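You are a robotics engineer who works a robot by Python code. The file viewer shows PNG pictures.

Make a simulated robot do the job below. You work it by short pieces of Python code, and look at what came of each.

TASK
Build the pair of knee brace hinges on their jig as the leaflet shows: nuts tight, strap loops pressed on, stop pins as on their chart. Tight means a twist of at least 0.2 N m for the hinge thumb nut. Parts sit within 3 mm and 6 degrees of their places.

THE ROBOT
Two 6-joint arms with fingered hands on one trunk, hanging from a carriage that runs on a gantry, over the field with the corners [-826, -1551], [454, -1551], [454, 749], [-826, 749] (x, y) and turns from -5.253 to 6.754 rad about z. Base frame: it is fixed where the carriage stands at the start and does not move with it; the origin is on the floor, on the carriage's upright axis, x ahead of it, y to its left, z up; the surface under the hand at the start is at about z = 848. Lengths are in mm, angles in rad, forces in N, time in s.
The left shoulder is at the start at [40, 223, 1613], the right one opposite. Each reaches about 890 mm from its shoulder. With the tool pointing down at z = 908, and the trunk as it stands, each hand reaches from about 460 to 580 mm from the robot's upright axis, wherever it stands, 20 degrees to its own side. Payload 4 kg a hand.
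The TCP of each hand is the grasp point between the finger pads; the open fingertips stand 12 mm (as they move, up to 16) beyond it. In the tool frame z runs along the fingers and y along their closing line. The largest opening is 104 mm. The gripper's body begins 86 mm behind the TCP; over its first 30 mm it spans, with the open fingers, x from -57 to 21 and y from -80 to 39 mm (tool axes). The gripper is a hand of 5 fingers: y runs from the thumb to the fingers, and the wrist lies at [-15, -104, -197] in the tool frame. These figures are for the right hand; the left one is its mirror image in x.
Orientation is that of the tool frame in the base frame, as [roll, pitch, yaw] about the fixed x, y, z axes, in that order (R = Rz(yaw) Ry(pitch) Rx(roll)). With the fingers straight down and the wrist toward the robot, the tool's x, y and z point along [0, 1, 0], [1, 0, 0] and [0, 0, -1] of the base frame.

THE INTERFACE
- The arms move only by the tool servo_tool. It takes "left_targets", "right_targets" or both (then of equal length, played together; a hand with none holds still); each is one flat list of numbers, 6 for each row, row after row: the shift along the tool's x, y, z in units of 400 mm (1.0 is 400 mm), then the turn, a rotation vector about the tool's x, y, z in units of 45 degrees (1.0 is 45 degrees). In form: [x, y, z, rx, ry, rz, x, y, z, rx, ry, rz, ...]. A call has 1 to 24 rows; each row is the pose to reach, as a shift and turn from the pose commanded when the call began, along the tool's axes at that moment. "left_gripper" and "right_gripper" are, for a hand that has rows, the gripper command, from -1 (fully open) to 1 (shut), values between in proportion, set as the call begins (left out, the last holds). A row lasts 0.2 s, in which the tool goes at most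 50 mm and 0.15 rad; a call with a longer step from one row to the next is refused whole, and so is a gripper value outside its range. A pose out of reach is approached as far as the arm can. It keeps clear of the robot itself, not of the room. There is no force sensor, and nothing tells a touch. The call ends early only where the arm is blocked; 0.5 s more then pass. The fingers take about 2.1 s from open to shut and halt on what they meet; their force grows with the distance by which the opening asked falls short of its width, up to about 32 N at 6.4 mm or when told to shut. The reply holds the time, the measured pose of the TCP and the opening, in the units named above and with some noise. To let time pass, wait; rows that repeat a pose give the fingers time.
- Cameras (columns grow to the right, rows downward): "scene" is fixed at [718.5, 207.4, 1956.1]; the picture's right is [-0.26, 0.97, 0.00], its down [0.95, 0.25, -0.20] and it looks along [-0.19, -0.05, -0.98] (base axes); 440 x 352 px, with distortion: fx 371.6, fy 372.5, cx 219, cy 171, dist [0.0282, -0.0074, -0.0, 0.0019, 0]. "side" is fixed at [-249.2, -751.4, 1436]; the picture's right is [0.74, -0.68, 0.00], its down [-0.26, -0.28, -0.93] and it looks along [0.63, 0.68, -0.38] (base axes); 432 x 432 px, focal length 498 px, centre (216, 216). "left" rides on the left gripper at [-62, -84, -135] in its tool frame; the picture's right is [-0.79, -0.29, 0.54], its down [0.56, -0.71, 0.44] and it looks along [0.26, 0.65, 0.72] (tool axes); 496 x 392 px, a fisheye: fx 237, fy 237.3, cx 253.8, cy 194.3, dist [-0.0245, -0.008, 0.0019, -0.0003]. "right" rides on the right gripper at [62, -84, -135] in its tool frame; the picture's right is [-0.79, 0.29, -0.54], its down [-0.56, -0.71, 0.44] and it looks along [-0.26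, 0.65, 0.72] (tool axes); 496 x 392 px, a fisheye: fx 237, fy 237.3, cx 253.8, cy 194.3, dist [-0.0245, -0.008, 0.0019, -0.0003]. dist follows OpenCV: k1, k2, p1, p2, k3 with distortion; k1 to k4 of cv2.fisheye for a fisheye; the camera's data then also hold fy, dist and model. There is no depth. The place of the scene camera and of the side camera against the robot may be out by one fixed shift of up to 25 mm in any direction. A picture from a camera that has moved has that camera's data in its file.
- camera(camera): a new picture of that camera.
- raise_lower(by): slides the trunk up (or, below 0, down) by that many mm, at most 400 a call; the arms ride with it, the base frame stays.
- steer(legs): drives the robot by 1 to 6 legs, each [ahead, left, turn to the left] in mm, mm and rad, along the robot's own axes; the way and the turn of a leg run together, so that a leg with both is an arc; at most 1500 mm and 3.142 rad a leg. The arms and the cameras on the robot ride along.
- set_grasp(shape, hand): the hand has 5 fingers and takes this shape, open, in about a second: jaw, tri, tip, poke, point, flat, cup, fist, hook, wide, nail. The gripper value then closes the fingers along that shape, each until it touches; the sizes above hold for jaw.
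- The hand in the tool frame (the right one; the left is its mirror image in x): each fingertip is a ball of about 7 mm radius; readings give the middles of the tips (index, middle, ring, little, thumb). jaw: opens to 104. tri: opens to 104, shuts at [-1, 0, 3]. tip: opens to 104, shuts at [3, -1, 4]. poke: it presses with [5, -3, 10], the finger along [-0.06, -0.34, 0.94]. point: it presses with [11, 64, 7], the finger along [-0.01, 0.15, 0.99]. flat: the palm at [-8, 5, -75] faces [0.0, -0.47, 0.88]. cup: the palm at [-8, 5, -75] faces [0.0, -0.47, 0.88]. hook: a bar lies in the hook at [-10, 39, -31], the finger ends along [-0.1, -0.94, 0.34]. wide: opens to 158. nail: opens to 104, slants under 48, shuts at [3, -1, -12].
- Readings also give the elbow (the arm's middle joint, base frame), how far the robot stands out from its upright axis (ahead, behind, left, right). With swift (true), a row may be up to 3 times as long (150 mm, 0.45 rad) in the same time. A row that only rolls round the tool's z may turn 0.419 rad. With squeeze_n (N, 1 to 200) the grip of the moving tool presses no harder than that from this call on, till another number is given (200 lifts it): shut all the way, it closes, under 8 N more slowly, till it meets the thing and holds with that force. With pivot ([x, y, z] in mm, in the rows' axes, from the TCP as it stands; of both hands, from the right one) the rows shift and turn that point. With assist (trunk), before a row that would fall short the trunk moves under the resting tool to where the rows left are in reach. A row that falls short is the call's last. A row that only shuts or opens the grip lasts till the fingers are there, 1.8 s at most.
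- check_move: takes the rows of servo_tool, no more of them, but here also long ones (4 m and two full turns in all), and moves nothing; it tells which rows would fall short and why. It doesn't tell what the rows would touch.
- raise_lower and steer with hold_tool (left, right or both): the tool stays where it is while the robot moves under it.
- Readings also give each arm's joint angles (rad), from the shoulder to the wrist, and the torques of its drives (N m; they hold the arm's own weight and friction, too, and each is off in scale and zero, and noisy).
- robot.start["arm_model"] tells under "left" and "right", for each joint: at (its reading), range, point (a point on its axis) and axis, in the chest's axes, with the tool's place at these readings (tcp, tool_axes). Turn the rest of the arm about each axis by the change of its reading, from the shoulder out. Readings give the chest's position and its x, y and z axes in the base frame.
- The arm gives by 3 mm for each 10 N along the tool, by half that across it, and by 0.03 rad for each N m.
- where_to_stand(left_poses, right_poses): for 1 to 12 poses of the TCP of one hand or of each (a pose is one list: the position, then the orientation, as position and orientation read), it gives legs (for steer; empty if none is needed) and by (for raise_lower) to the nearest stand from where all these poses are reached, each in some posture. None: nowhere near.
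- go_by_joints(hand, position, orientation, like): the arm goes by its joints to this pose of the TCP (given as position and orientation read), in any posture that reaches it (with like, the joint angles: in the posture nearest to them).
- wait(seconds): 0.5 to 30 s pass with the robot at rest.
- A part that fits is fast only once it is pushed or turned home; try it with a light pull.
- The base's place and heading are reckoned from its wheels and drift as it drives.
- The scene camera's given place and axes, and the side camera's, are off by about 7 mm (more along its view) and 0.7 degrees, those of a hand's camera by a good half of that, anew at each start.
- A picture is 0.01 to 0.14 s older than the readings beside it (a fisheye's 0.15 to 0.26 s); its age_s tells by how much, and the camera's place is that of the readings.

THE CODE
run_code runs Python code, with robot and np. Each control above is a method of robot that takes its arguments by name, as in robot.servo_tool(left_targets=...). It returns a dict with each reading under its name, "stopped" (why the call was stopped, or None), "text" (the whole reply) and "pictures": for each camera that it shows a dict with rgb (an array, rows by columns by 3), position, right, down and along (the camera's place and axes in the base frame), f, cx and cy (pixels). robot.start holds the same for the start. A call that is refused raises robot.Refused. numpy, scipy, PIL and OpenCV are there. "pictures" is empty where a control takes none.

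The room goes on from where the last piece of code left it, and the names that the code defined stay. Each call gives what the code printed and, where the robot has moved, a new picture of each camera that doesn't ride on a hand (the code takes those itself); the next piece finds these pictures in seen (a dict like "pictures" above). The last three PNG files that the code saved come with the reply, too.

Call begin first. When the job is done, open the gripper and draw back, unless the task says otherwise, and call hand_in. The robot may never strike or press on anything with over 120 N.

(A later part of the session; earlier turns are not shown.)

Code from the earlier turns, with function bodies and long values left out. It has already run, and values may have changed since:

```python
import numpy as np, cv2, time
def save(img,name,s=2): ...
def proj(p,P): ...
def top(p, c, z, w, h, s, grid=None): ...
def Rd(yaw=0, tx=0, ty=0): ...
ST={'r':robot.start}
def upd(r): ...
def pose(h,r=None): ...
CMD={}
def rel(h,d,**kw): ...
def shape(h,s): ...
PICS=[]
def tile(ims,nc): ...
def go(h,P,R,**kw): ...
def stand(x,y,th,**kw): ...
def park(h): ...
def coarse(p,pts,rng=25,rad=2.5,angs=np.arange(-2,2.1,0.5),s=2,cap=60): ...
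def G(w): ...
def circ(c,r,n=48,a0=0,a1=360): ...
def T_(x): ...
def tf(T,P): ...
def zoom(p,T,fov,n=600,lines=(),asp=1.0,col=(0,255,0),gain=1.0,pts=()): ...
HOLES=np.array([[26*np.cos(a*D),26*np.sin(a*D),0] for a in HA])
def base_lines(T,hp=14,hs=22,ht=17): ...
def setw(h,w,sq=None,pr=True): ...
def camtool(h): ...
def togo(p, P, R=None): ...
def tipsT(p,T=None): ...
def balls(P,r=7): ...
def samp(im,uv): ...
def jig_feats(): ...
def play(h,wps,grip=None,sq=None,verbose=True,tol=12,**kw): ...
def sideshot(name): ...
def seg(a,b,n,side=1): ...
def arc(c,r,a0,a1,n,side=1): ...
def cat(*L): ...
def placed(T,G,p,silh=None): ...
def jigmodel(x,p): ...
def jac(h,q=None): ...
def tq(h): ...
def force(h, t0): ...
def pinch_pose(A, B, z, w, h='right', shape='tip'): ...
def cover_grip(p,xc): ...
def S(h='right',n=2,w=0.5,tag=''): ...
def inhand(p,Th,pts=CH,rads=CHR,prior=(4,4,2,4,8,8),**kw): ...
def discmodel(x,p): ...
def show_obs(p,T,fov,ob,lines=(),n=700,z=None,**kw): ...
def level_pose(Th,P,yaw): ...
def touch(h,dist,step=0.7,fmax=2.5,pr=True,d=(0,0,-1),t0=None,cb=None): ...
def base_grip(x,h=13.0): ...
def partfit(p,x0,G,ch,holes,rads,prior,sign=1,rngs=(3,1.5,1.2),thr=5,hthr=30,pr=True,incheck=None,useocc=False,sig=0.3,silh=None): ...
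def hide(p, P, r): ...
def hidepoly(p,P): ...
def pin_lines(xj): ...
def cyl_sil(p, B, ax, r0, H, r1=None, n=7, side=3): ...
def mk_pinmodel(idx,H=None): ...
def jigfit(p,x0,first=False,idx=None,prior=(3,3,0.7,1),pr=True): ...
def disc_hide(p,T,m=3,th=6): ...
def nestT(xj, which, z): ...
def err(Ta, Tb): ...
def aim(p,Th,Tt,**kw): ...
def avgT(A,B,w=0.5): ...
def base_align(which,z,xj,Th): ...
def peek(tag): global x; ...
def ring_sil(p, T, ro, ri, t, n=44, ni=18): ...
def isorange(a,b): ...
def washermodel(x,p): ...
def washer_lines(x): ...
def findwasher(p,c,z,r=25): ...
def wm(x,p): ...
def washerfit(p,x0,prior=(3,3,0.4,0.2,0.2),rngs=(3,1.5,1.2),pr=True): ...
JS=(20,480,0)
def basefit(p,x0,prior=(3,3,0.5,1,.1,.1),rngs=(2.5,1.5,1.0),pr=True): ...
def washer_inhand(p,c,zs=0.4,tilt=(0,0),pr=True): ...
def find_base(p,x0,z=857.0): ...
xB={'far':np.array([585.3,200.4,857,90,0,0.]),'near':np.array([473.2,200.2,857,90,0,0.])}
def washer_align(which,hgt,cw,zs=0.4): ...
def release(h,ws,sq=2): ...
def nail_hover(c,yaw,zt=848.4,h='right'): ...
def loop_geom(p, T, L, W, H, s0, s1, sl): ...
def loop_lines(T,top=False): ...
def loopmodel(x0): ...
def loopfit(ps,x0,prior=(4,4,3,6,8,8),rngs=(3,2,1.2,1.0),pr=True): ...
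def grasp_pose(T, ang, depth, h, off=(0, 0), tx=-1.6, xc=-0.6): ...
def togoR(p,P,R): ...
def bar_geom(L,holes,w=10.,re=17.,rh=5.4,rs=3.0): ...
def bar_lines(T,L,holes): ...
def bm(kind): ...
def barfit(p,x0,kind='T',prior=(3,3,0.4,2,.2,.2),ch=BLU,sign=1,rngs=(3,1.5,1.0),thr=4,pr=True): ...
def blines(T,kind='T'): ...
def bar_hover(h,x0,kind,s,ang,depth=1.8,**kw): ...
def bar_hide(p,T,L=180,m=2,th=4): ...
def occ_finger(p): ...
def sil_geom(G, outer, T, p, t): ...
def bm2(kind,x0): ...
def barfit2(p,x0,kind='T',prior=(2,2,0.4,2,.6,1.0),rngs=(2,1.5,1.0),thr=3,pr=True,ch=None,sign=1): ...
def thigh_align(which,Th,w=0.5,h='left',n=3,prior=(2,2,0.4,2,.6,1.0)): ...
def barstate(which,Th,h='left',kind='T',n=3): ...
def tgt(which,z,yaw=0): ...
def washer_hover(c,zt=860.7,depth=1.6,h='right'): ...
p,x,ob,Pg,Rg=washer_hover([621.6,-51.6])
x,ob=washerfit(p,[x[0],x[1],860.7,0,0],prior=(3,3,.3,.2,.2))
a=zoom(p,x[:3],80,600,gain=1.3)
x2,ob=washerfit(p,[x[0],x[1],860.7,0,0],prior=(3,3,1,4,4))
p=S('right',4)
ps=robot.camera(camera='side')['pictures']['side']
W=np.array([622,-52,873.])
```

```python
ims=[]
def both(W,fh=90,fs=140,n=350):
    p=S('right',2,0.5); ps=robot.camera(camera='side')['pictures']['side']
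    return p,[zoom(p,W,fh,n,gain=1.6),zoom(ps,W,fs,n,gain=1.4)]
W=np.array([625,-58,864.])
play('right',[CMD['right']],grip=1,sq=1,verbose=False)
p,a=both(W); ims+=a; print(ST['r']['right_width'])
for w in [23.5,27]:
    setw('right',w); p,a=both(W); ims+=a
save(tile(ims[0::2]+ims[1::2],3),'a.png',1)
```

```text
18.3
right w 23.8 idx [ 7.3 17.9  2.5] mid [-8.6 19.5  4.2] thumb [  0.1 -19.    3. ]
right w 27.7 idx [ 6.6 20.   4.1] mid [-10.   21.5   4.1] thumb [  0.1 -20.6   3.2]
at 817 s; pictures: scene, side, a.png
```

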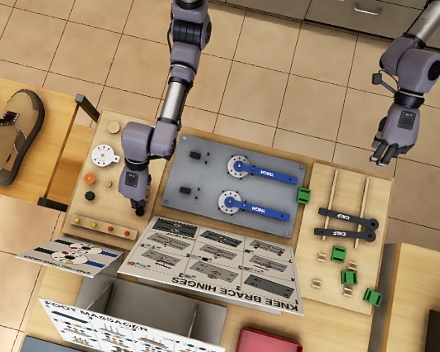

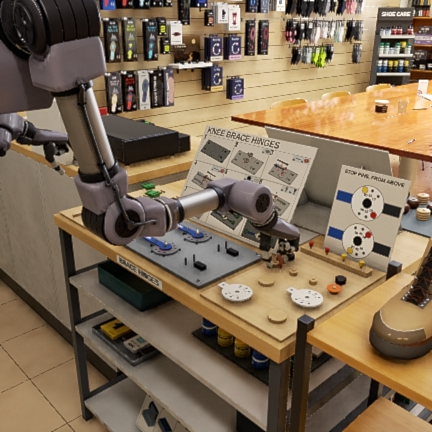

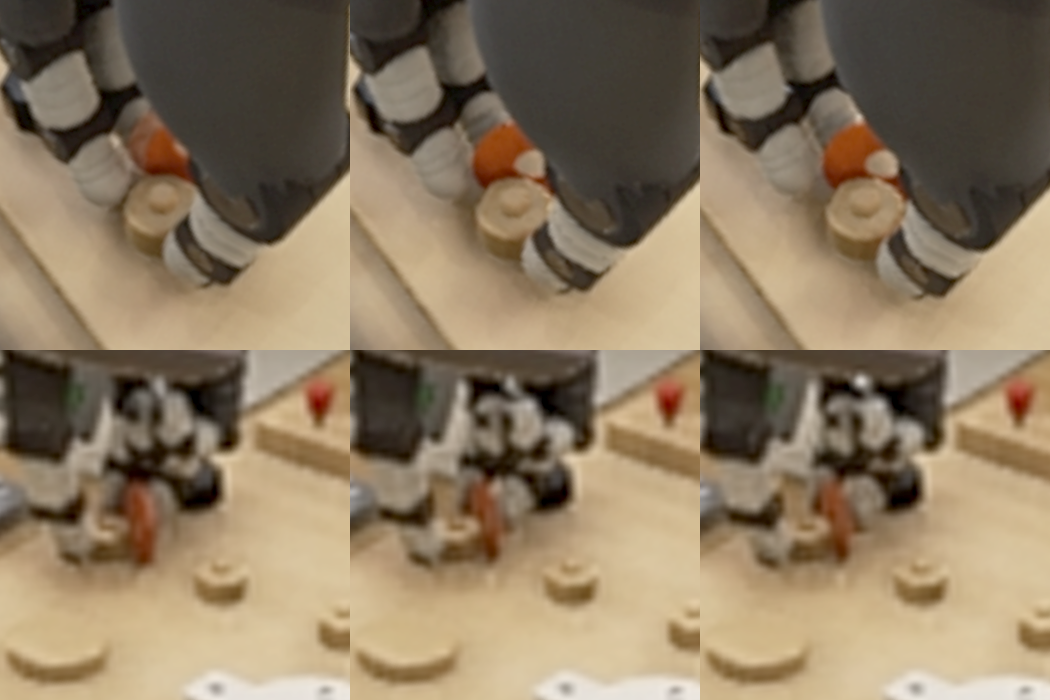

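```python
setw('right',33); setw('right',42)
rel('right',[0,0,40],step=6,verbose=False)
go('right',CMD['right'][0]+[-10,-40,0],Rg,step=15)
p,a=both(W,110,140,600); save(tile(a,2),'a.png',1); save(p['rgb'],'b.png',2)
```

```text
right w 32.9 idx [ 8.6 23.2  3.8] mid [-10.7  23.9   3.5] thumb [  1.1 -23.9   3. ]
right w 42.0 idx [ 8.5 28.2  4.5] mid [-9.5 28.   3.5] thumb [ -1.1 -28.9   2.9]
right at [612.9 -91.2 903.2] dev [ 0.44 -0.71  0.3 ] rotdev(deg) [ 0.11 -0.04  0.01] w 42.0 t 821.7
at 822 s; pictures: scene, side, a.png, b.png
```

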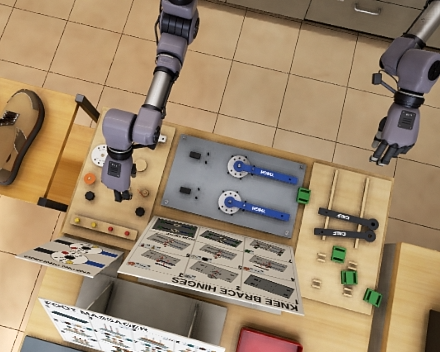

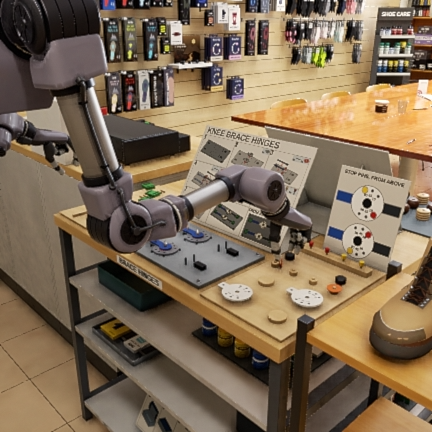

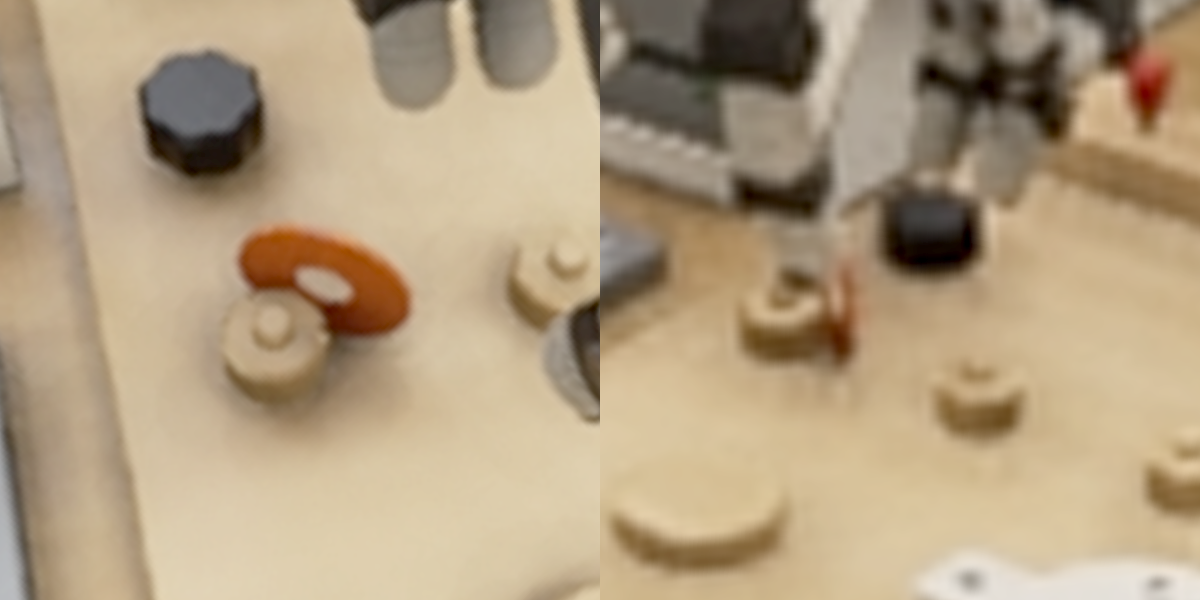

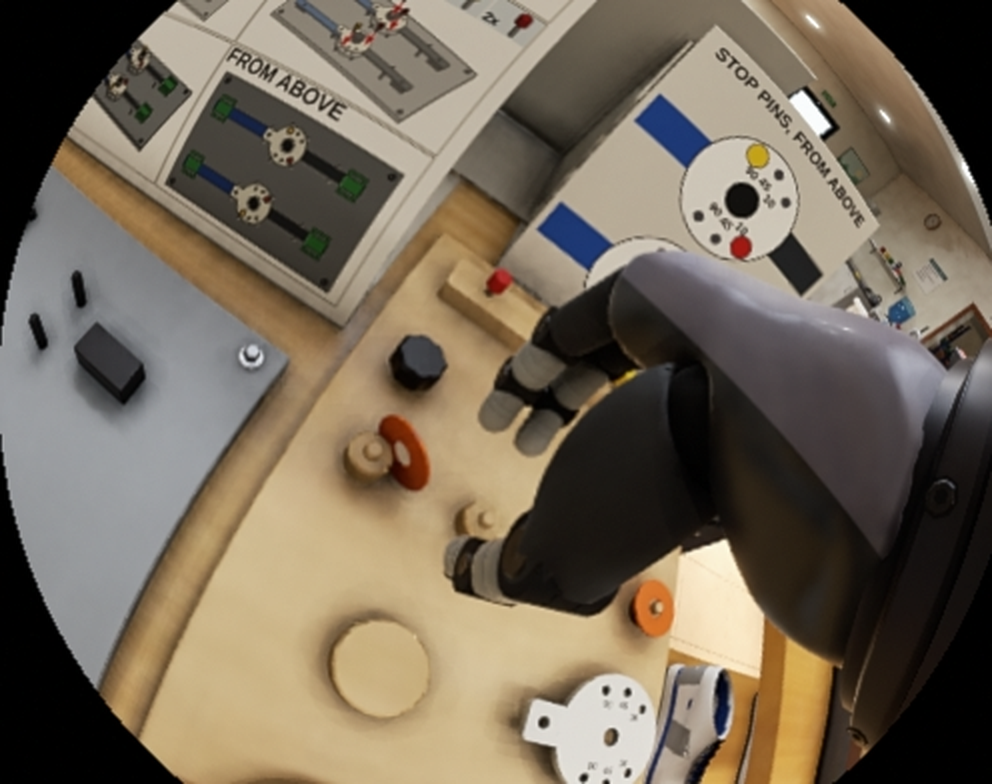

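```python
x,ob=washerfit(p,[630,-62,863.7,-70,-56],prior=(5,5,.5,10,10),rngs=(6,4,2,1.2))
Tw=T_([x[0],x[1],x[2],0,x[3],x[4]]); print('normal',Tw[1][:,2])
save(tile([zoom(p,W,110,600,washer_lines(x),gain=1.3),top(p,[640,-90],846.7,200,200,3,20)],2),'a.png',1)
xw=x.copy()
shape('right','poke'); print(ST['r']['right_fingertips'])
```

```text
edge [627.   -62.89 863.38 -49.46 -74.61] n 52 med 0.19 inl 0.87 sd [0.26 0.11 0.44 0.65 0.51]
normal [-0.83  0.55  0.01]
right poke 0.1 [[6.0, 2.7, 4.4], [-10.4, -3.0, -43.5], [-25.8, -8.7, -49.7], [-42.2, -8.9, -54.4], [11.0, 1.5, -37.3]]
[[6.0, 2.7, 4.4], [-10.4, -3.0, -43.5], [-25.8, -8.7, -49.7], [-42.2, -8.9, -54.4], [11.0, 1.5, -37.3]]
at 824 s; pictures: scene, side, a.png
```

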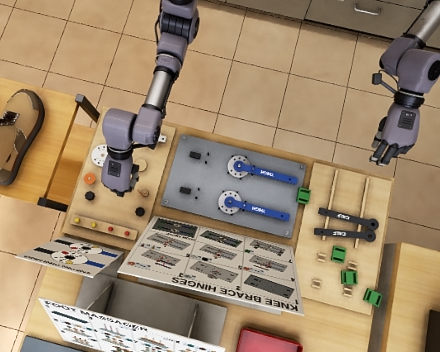

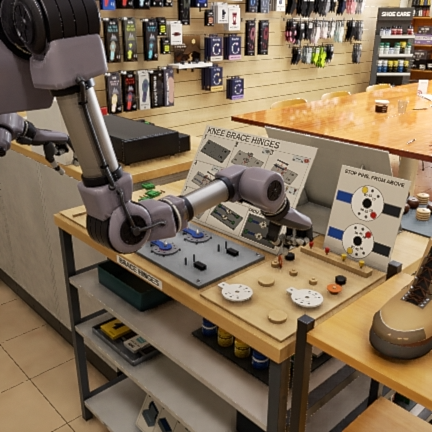

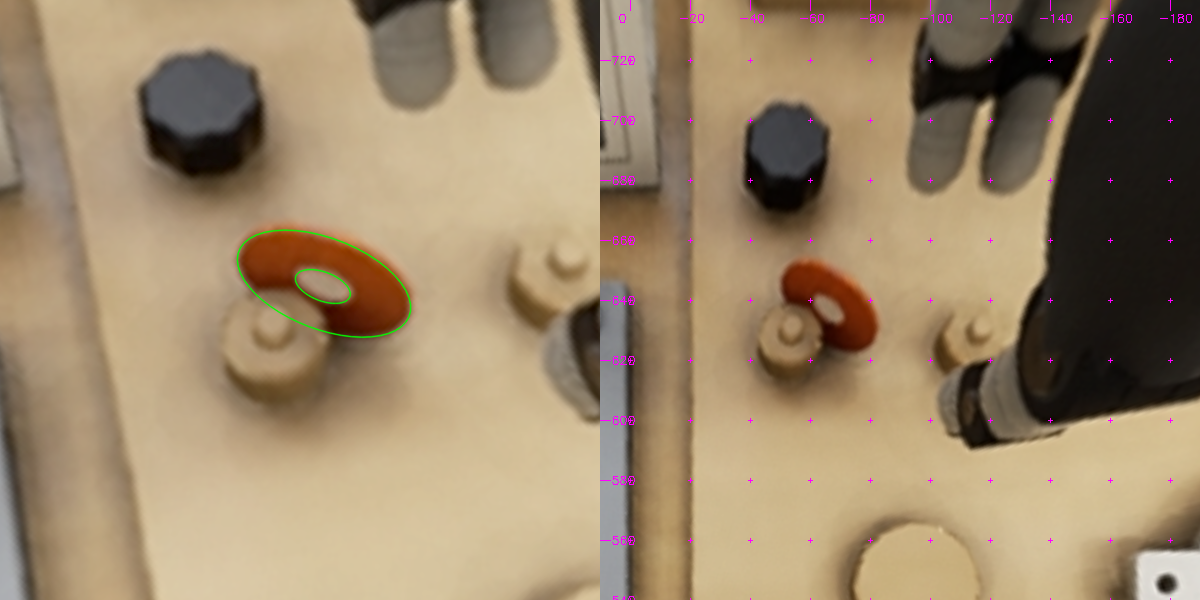

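```python
n_=Tw[1][:,2]*[1,1,0]; R=Rd(0); tip=np.array([6,2.7,4.4])
A=np.r_[xw[:2],877]+15*n_
Pc,_=togo(p,A-R@tip,R)
go('right',Pc+[0,0,25],R,step=15,verbose=False); go('right',Pc,R,step=6,verbose=False)
go('right',Pc-13*n_,R,step=1.2,verbose=False); upd(robot.wait(seconds=1))
rel('right',[-4,3,30],step=10,verbose=False)
go('right',[612,-95,903],R,verbose=False)
p,a=both(W+[10,-10,-10],130,140,600); save(tile(a,2),'a.png',1)
```

```text
at 832 s; pictures: scene, side, a.png
```

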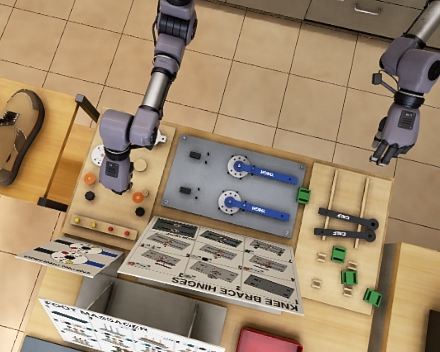

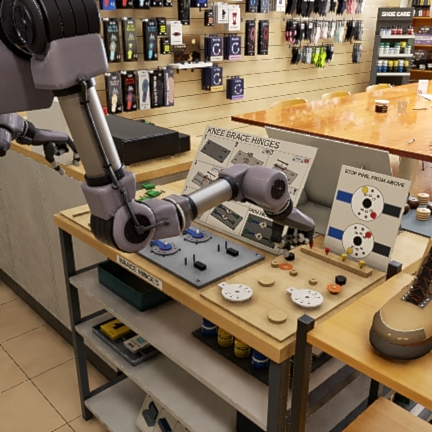

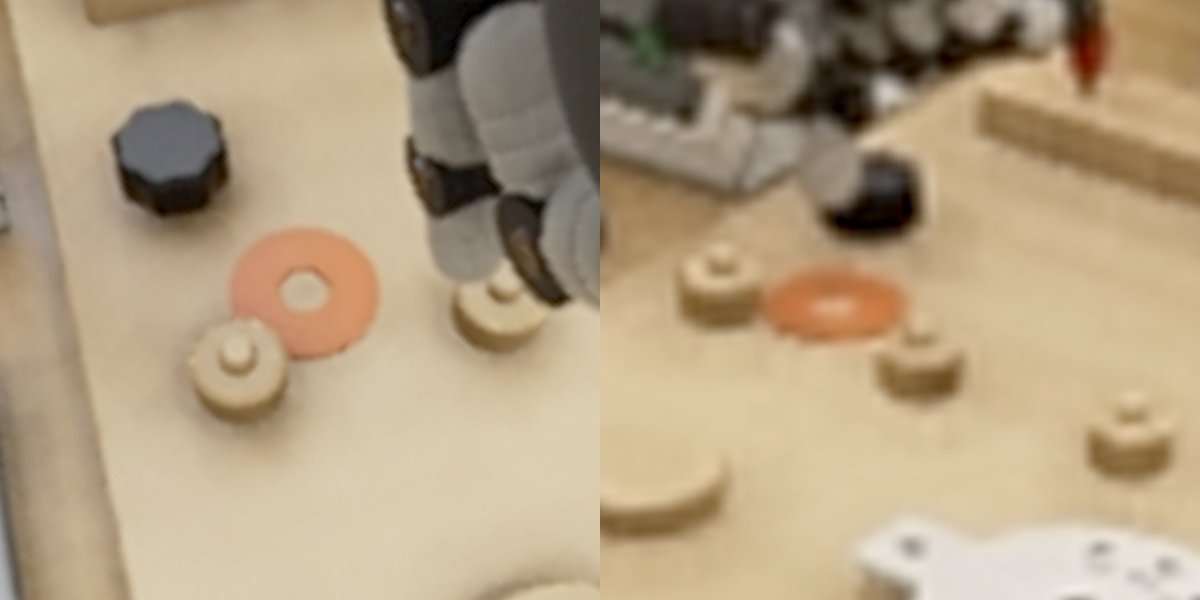

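```python
shape('right','nail'); setw('right',44,sq=200); print(ST['r']['right_fingertips'])
c0=findwasher(p,[640,-73],848.4,15); print(c0)
p,x,ob,Pg,Rg=nail_hover(c0,0)
print(x,Pg,tipsT(p))
save(tile([zoom(p,x[:3],120,700,washer_lines(x)+balls(tipsT(p)[[0,4]])+balls(tipsT(p)[[0,4]]*[1,1,0]+[0,0,847]),gain=1.3),cv2.resize(p['rgb'],None,fx=1.7,fy=1.7)],2),'a.png',1)
```

```text
right nail 98.2 [[10.9, 55.5, 4.2], [-9.7, -4.1, -47.3], [-26.1, -7.4, -55.0], [-41.9, -10.2, -61.9], [0.0, -58.5, 2.4]]
right w 42.5 idx [  8.7  27.9 -11.9] mid [ -9.7  -4.1 -46.9] thumb [  0.4 -30.  -12.8]
[[8.7, 27.9, -11.9], [-9.7, -4.1, -46.9], [-26.1, -7.3, -56.4], [-41.6, -9.9, -61.8], [0.4, -30.0, -12.8]]
[640.25 -70.75 848.4 ]
edge [640.77 -71.97 848.49  -0.01  -0.07] n 52 med 0.15 inl 0.90 sd [0.11 0.09 0.19 0.19 0.19]
edge [641.19 -71.83 848.52  -0.07  -0.04] n 49 med 0.14 inl 0.84 sd [0.13 0.09 0.18 0.19 0.19]
[642.29 -76.88 856.03] [643.18 -76.11 855.32]
[641.19 -71.83 848.52  -0.07  -0.04] [642.88 -76.37 855.56] [[ 669.23  -68.46  868.91]
 [ 637.27  -86.65  904.06]
 [ 634.08 -103.    913.65]
 [ 631.47 -118.47  919.13]
 [ 611.33  -76.71  869.95]]
at 838 s; pictures: scene, side, a.png
```

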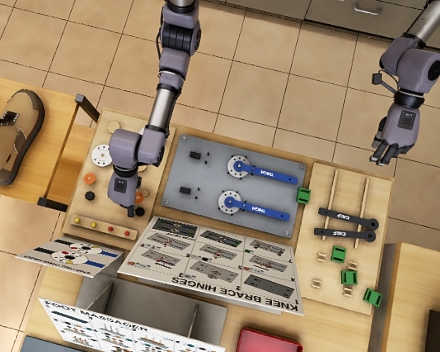

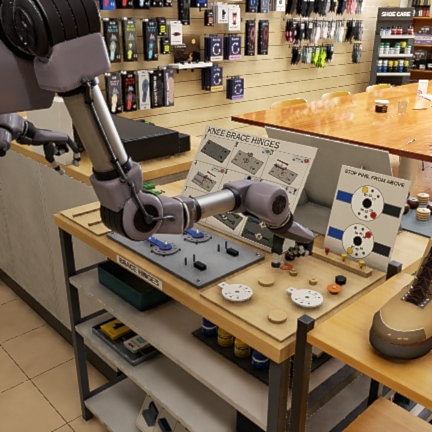

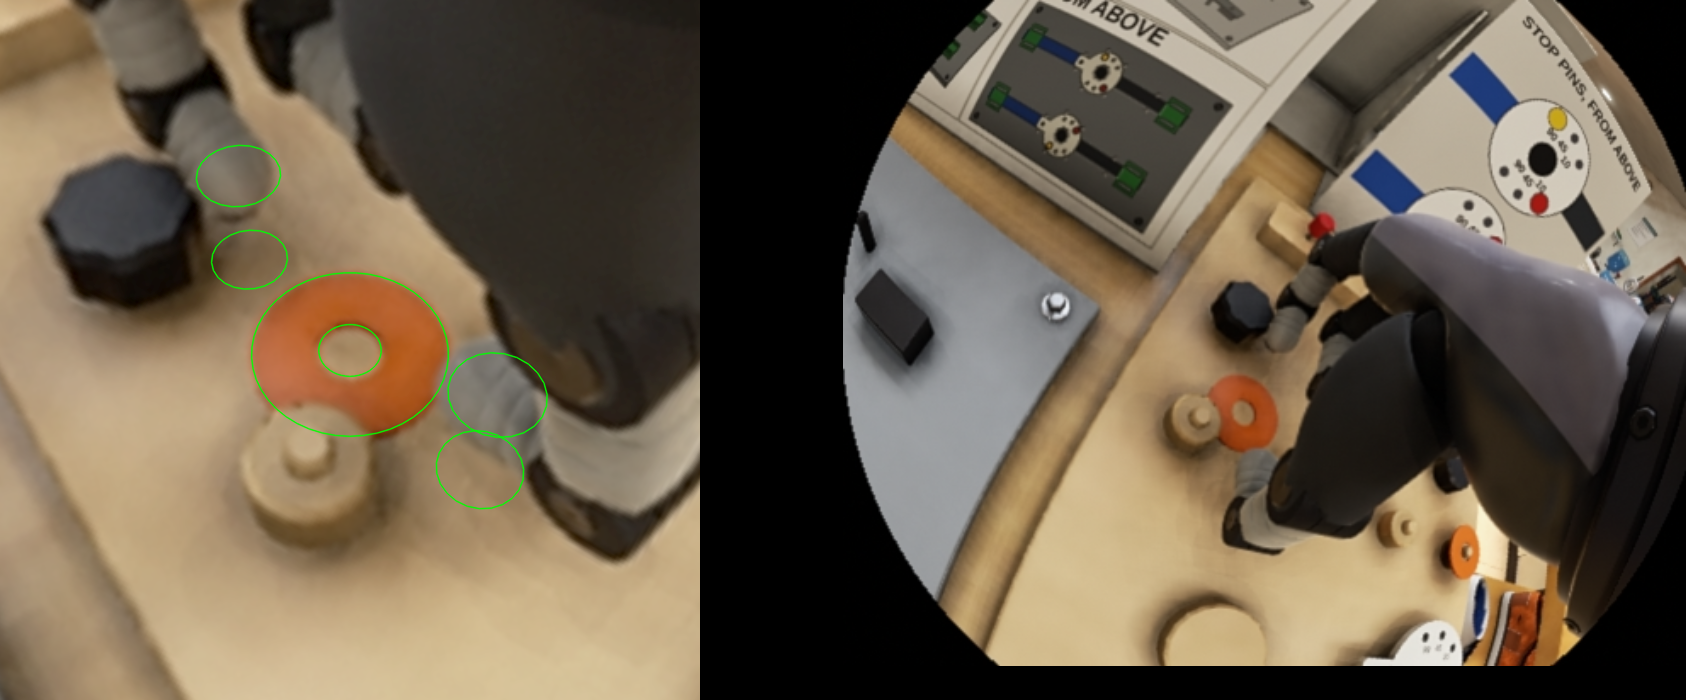

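```python
R=Rd(-9,-1.5); off=R@np.array([4.6,-1.0,0])
Pc,_=togo(p,np.r_[x[:2],856.4]-off,R); go('right',Pc,R,verbose=False)
p=S('right',3); x,ob=washerfit(p,[x[0],x[1],848.4,0,0],prior=(3,3,.2,.2,.2)); Pc2,_=togo(p,np.r_[x[:2],856.4]-off,R); print(Pc,Pc2)
Pc=(Pc+Pc2)/2; go('right',Pc-[0,0,9],R,step=5,verbose=False)
hit=touch('right',9,0.75,2.5)
p=S('right',3); print(tipsT(p)[[0,4]]-x[:3],p['T'][0])
save(zoom(p,x[:3],120,700,gain=1.3),'a.png',1)
```

```text
edge [641.88 -72.18 848.51  -0.06  -0.08] n 47 med 0.21 inl 0.83 sd [0.13 0.11 0.19 0.19 0.19]
[642.45 -76.21 855.35] [642.04 -76.91 855.49]
touch 845.7:-0.0 844.9:0.1 844.2:-0.7 843.4:-0.7 842.7:1.1 841.9:3.3 F [-1.74  1.14  3.26] read [643.2 -77.  844.4] HIT
[[ 29.56  -0.73   7.77]
 [-28.93   0.13   7.32]] [642.81 -77.19 843.74]
at 843 s; pictures: scene, side, a.png
```

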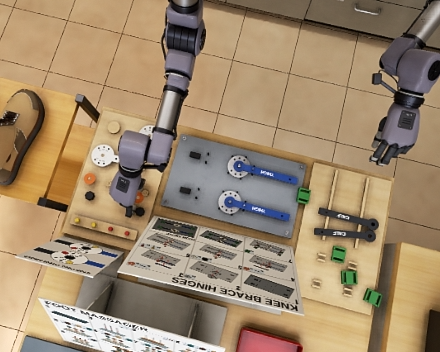

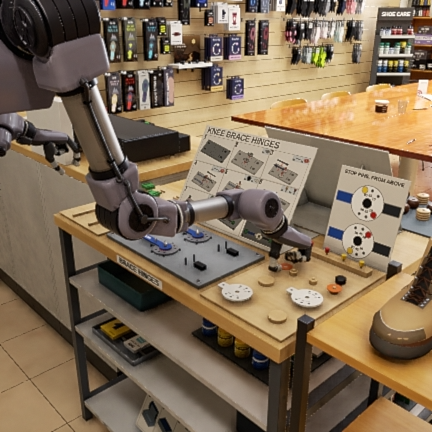

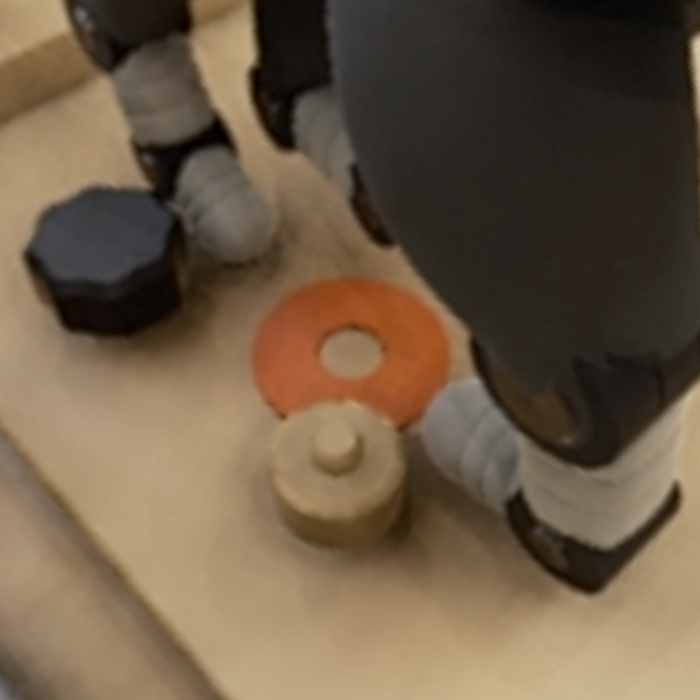

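```python
t0=tq('right'); rel('right',[0,0,-1.8],step=0.9,verbose=False); print(force('right',t0),pose('right')[0])
play('right',[CMD['right']],grip=1,sq=5,verbose=False); upd(robot.wait(seconds=0.6)); print(ST['r']['right_width'],ST['r']['right_fingertips'])
rel('right',[0,0,8],step=4,verbose=False)
p=S('right',2); a=zoom(p,x[:3],100,600,gain=1.3)
rel('right',[0,0,24],step=8)
p=S('right',3); cw,xx,ob=washer_inhand(p,np.array([5,-1.3,-6.]),zs=0.7); print(cw)
save(tile([a,zoom(p,xx[:3],100,600,washer_lines(xx),gain=1.3)],2),'a.png',1)
```

```text
[ 0.72 -0.16 -0.21] [643.1 -77.1 843.9]
24.7 [[7.6, 16.9, -11.0], [-10.5, -3.5, -50.6], [-25.5, -6.7, -58.8], [-41.9, -10.0, -65.2], [1.3, -23.1, -13.1]]
right at [642.8 -77.1 871.5] dev [ 0.56 -0.54 -0.62] rotdev(deg) [ 0.11 -0.04  0.07] w 23.3 t 848.1
edge [640.92 -68.69 876.82  -1.3   -0.04] n 44 med 0.18 inl 0.91 sd [0.32 0.24 0.54 0.63 0.76]
[ 7.1  -2.39 -5.99]
at 849 s; pictures: scene, side, a.png
```

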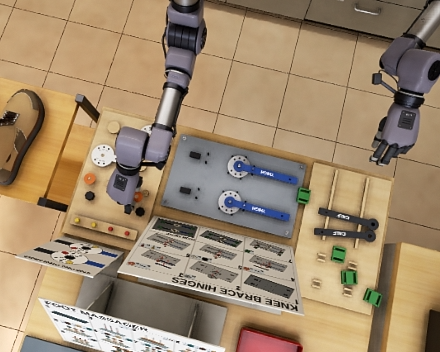

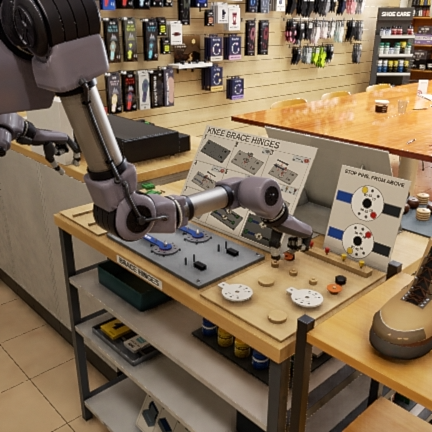

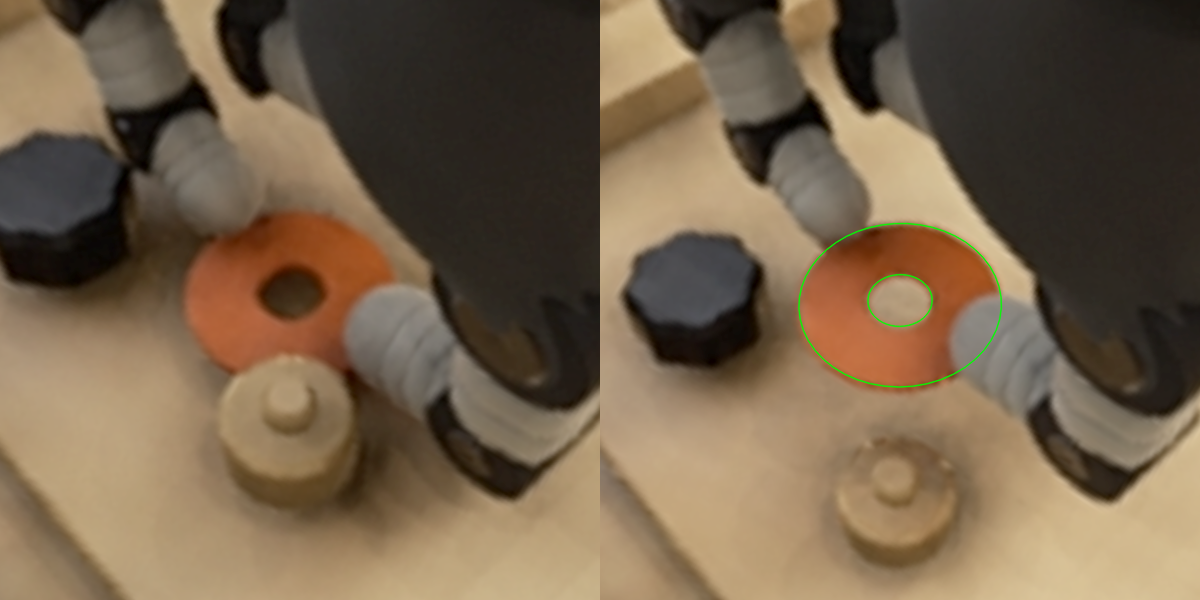

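```python
def base_now(p,which,bars='T',extra=None,find=False,pr=True):
    x0=xB[which].copy(); x0[2]=857; x0[4:]=0
    def hd(q,x0):
        q=dict(q); 
        if 'T' in bars: bar_hide(q,T_([x0[0],x0[1],862.5,x0[3],0,0]),th=5.5)
        if 'C' in bars: bar_hide(q,T_([x0[0],x0[1],868,x0[3]+180,0,0]),L=160,th=6)
        return q
    if find:
        Xn,b=coarse(p,tf(T_(x0),HOLES),rng=10,cap=100,angs=[0]); x0[0]+=b[1]; x0[1]+=b[2]
    xb,ob=basefit(hd(p,x0),x0,prior=(3,3,0.6,1,.1,.1),pr=pr); xB[which]=xb
    return xb,ob
def walign(which,hgt,cw,find=False,w=0.5,bars='T',move=True):
    p=S('right',3); c2,xx,ob=washer_inhand(p,cw,zs=0.4,pr=False); cw=cw+(c2-cw)*w; X=tf(p['T'],cw)
    hidepoly(p,circ(X,19.5)); xb,ob=base_now(p,which,bars,find=find)
    e=X-xb[:3]; print('washer vs base',e,'tilt',xx[3:],'cw',cw)
    if move: go('right',p['cmd'][0]-e+[0,0,hgt],CMD['right'][1],step=5,verbose=False)
    return p,cw,xx,xb
go('right',[612,-77,905],Rd(-9,-1.5),step=10,verbose=False)
stand(*JS)
R=Rd(-9,-1.5); go('right',np.array([585.8,199.5,895])-R@cw,R,step=10)
p,cw,xx,xb=walign('far',29,cw,find=True,move=False)
c=np.r_[xb[:2],868]
save(tile([zoom(p,c,120,700,gain=1.3),zoom(p,c,120,700,washer_lines(xx)+base_lines(T_(xb),12,21,16),gain=1.3)],2),'a.png',1)
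```

```text
drive None [17.5, 484.0, 0.014] [19.4, 482.2, 1422.7]
right at [586.7 193.  888.8] dev [-0.51  0.91 -0.27] rotdev(deg) [0.08 0.14 0.25] w 23.3 t 853.7
part [585.97 200.55 857.88  90.11  -0.01  -0.  ] edges 74 inl 0.96 holes [] hres 0.00 sd [0.1  0.08 0.24 0.14 0.1  0.1 ]
washer vs base [-0.41  0.73 36.52] tilt [-1.46 -0.36] cw [ 7.09 -2.43 -6.  ]
at 854 s; pictures: scene, side, a.png
```

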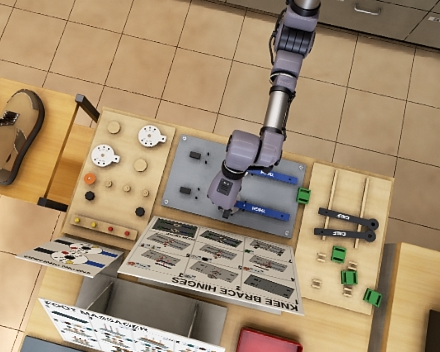

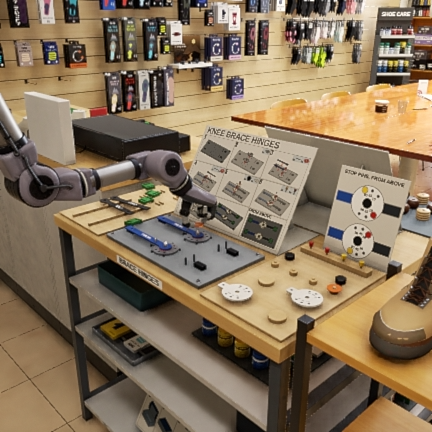

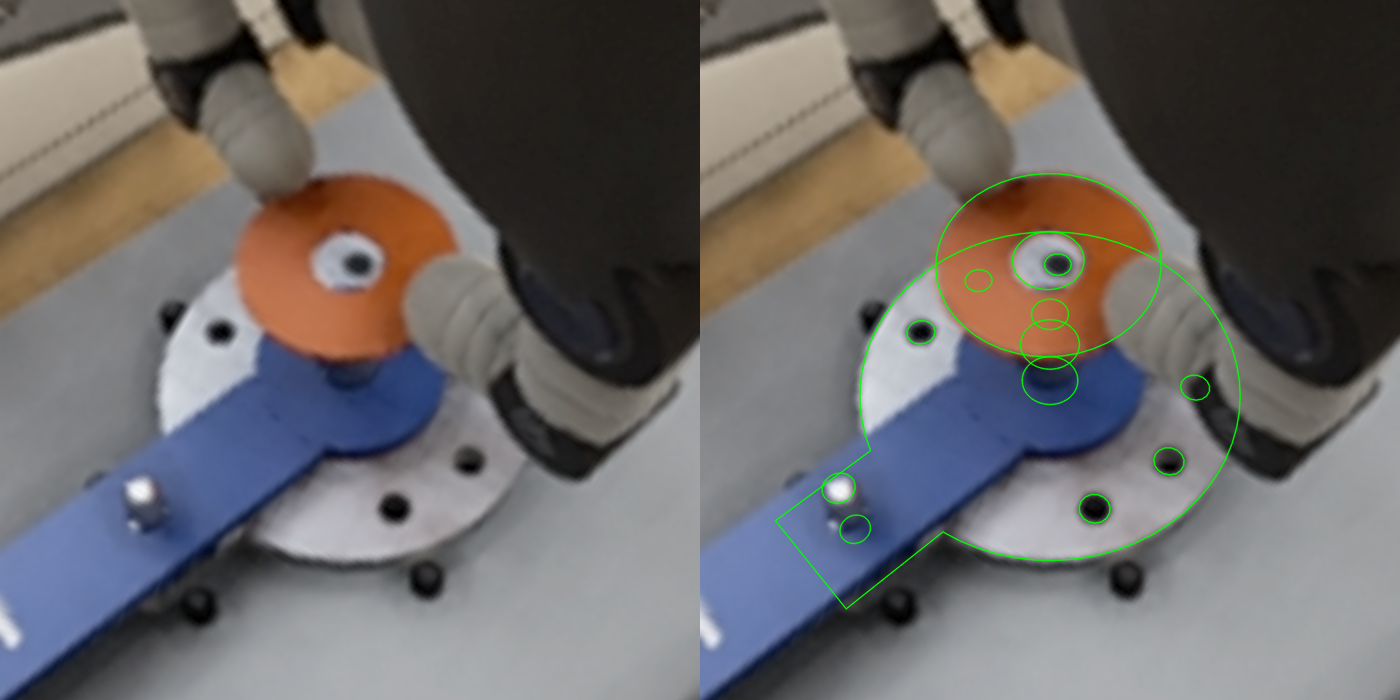

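```python
p,cw,xx,xb=walign('far',26,cw)
p,cw,xx,xb=walign('far',25,cw)
touch('right',7,1,2.5)
p,cw,xx,xb=walign('far',18,cw,w=0.3)
a=zoom(p,c,90,600,gain=1.3)
touch('right',7,0.7,2.5)
p,_,xx,xb=walign('far',11,cw,w=1,move=False)
save(tile([a,zoom(p,c,90,600,gain=1.3)],2),'a.png',1)
```

```text
part [586.14 200.48 857.67  90.27   0.01  -0.02] edges 73 inl 0.95 holes [] hres 0.00 sd [0.1  0.08 0.24 0.18 0.1  0.1 ]
washer vs base [-0.9   0.87 36.69] tilt [-1.73 -1.63] cw [ 7.01 -2.67 -6.02]
part [586.41 200.07 857.76  90.17   0.     0.  ] edges 69 inl 0.96 holes [] hres 0.00 sd [0.1  0.08 0.23 0.22 0.1  0.1 ]
washer vs base [-0.45 -0.33 25.35] tilt [-1.9  -1.75] cw [ 6.97 -2.82 -6.01]
touch 877.0:-1.2 876.0:1.6 875.0:0.8 874.0:-1.8 873.0:-1.4 872.0:-0.5 871.0:0.1 F [ 0.09 -0.31  0.11] read [588.6 192.5 869.8] 
part [585.9  200.45 856.61  90.06   0.03   0.02] edges 68 inl 0.94 holes [] hres 0.00 sd [0.11 0.08 0.23 0.16 0.1  0.1 ]
washer vs base [ 0.28  0.22 17.67] tilt [-1.92 -1.34] cw [ 6.99 -2.82 -5.99]
touch 870.7:1.3 870.0:-0.9 869.3:-1.4 868.6:1.1 867.9:1.3 867.2:2.8 F [-1.67  0.48  2.82] read [587.4 192.4 866.6] HIT
part [585.88 199.36 857.41  89.97   0.02   0.01] edges 67 inl 0.93 holes [] hres 0.00 sd [0.1  0.08 0.2  0.22 0.1  0.1 ]
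washer vs base [ 0.28  0.05 13.25] tilt [ 1.55 -0.88] cw [ 6.89 -2.33 -5.98]
at 863 s; pictures: scene, side, a.png
```

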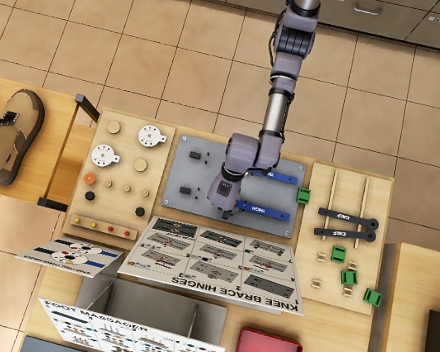

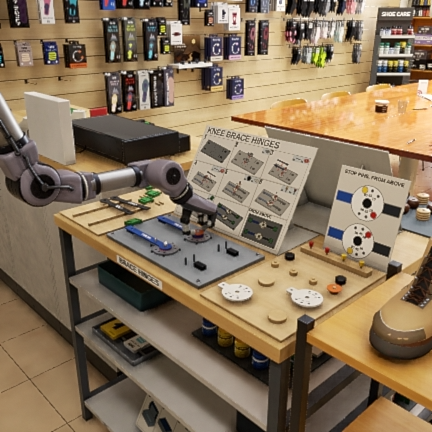

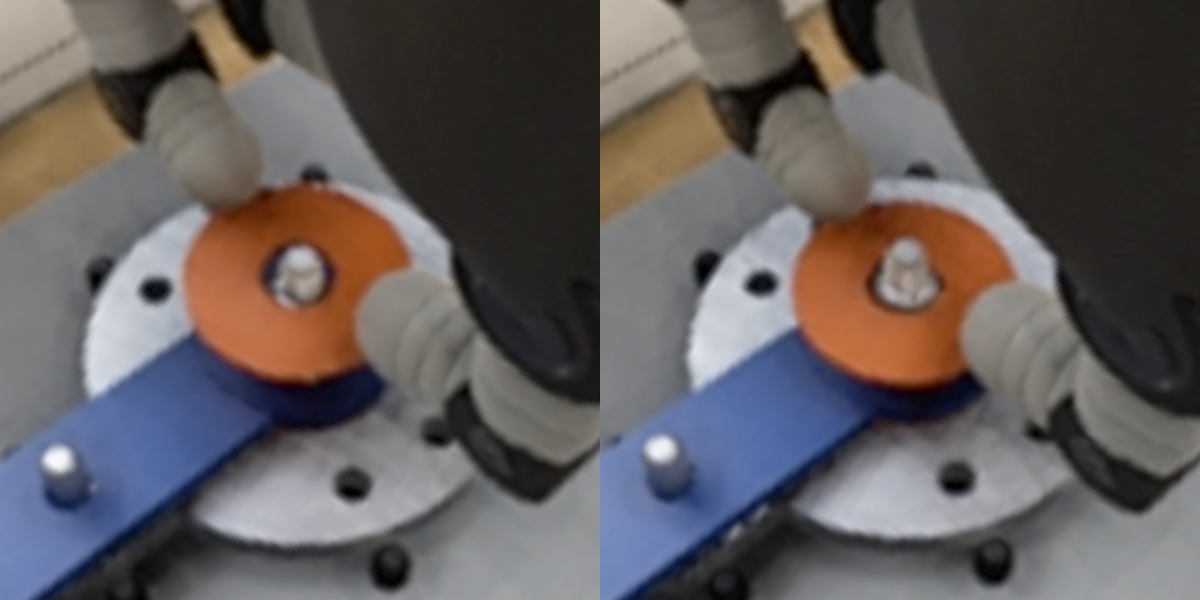

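```python
rel('right',[0.3,0,0],verbose=False)
touch('right',2.8,0.7,3)
p,c3,xx,xb=walign('far',11,cw,w=1,move=False); a=zoom(p,c,90,600,gain=1.3)
if abs(xx[3])<8 and abs(xx[4])<8: touch('right',2.8,0.7,3)
p,c3,xx,xb=walign('far',11,cw,w=1,move=False)
save(tile([a,zoom(p,c,90,600,gain=1.3)],2),'a.png',1)
```

```text
touch 866.5:2.3 865.8:0.1 865.1:-0.2 864.4:0.7 F [-0.45  0.86  0.71] read [588.6 191.8 863.6] 
part [586.94 199.32 857.29  90.45   0.02  -0.01] edges 63 inl 0.92 holes [] hres 0.00 sd [0.12 0.08 0.22 0.17 0.1  0.1 ]
washer vs base [ 0.09  0.08 11.86] tilt [ 1.65 -1.18] cw [ 6.84 -2.43 -5.95]
touch 863.7:1.3 863.0:-0.9 862.3:-3.6 861.6:0.6 F [-1.28  0.86  0.56] read [588.2 192.4 859.5] 
part [586.05 199.79 857.8   90.19   0.02   0.  ] edges 69 inl 0.93 holes [] hres 0.00 sd [0.12 0.08 0.21 0.14 0.09 0.09]
washer vs base [ 0.23 -0.23  8.23] tilt [ 1.57 -0.12] cw [ 6.86 -2.34 -6.1 ]
at 868 s; pictures: scene, side, a.png
```

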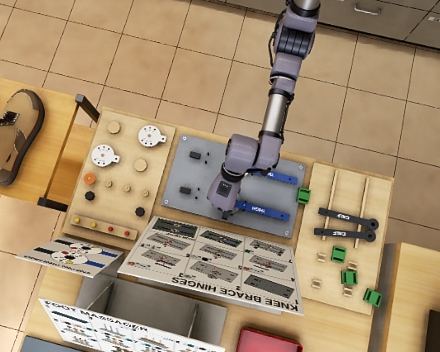

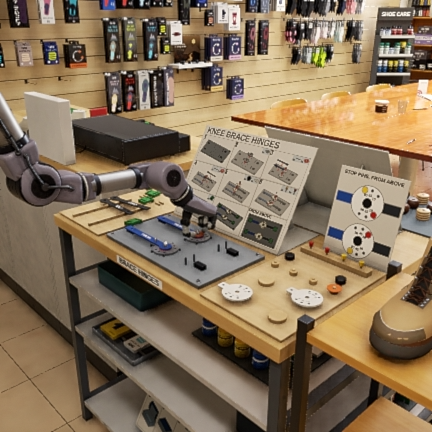

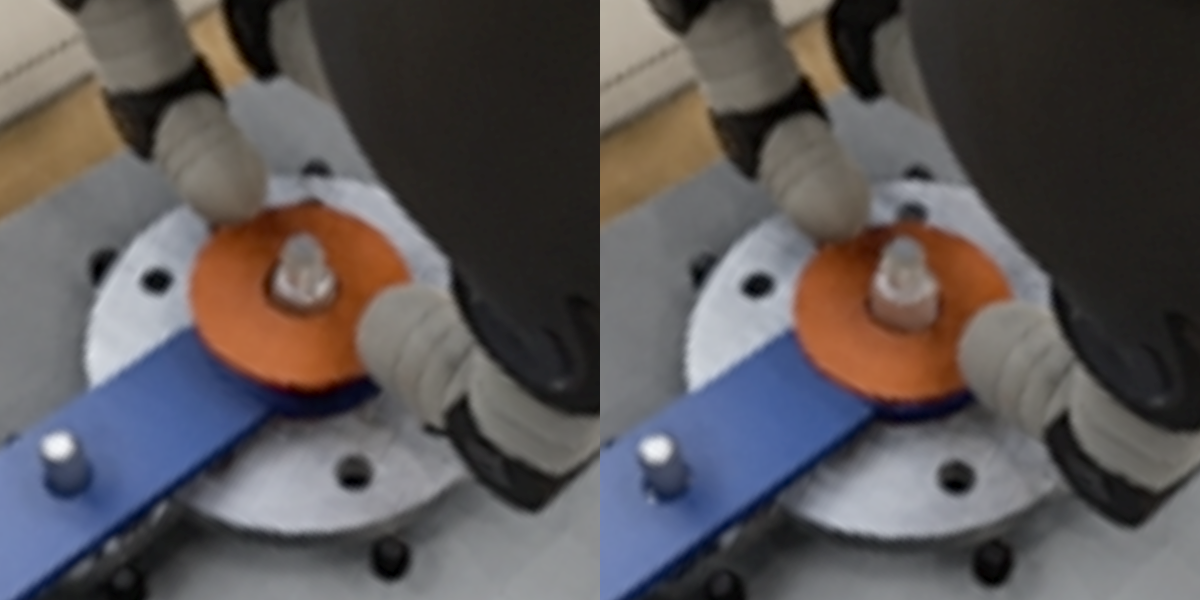

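```python
touch('right',0.8,0.8,3)
release('right',[28,33,42])
rel('right',[0,0,12],step=6,verbose=False); rel('right',[0,-15,25],verbose=False)
p=S('right',3); xb0=xB['far']; xx,ob=washerfit(p,[xb0[0],xb0[1],864.3,0,0],prior=(3,3,2,3,3)); hidepoly(p,circ(xx[:3],19.5)); xb,ob=base_now(p,'far'); print(xx[:3]-xb[:3])
save(tile([zoom(p,c,100,700,gain=1.3),zoom(p,c,100,700,washer_lines([*xb[:2],xb[2]+7,0,0])+base_lines(T_(xb),12,21,16),gain=1.3)],2),'a.png',1)
```

```text
touch 860.8:0.3 F [-0.36 -0.42  0.33] read [588.2 192.4 859.5] 
edge [585.02 200.49 866.19  -0.06   2.28] n 49 med 0.12 inl 0.92 sd [0.25 0.19 0.63 0.79 0.79]
part [585.32 200.36 857.64  90.32   0.07   0.05] edges 131 inl 0.95 holes [] hres 0.00 sd [0.07 0.06 0.18 0.12 0.09 0.09]
[-0.3   0.14  8.55]
at 875 s; pictures: scene, side, a.png
```

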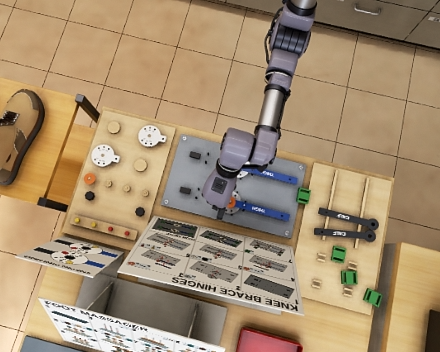

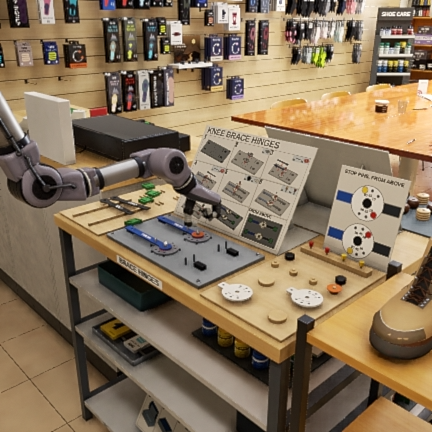

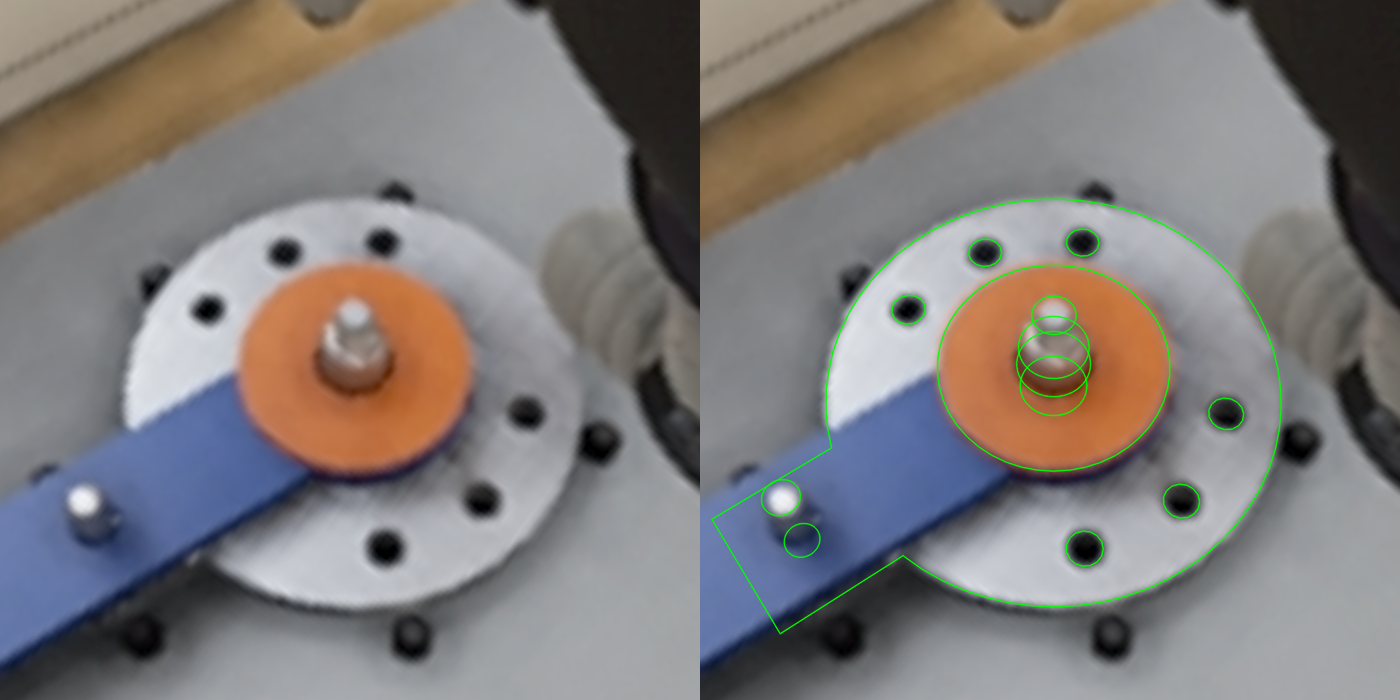

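```python
setw('right',44,sq=200,pr=False)
go('right',[570,190,930],Rd(-9,-1.5),verbose=False)
for q in PICS[-26:]:
    if q['h']!='right': continue
    for c0 in ([623.2,-52,860.8],[641.2,-72,848.4]):
        u=proj(q,c0)
        if np.linalg.norm(q['position']-c0)<260 and 20<u[0]<470 and 20<u[1]<370:
            col=samp(q['rgb'],proj(q,np.array(c0)+[[0,11,0],[0,-11,0],[11,0,0]]))
            if (col[:,0]>1.4*col[:,1]).all():
                xx,ob=washerfit(q,[*c0,0,0],prior=(3,3,3,.2,.2),pr=False); print(q['id'],xx[:3],ob[0][2].sum(),'Tz',round(q['T'][0][2],1))
stand(66,46,0)
```

```text
Traceback (most recent call last):
  File "code139", line 10, in <module>
    xx,ob=washerfit(q,[*c0,0,0],prior=(3,3,3,.2,.2),pr=False); print(q['id'],xx[:3],ob[0][2].sum(),'Tz',round(q['T'][0][2],1))
                                                                                    ~~~~~^^^
KeyError: 2
at 877 s; pictures: scene, side
```

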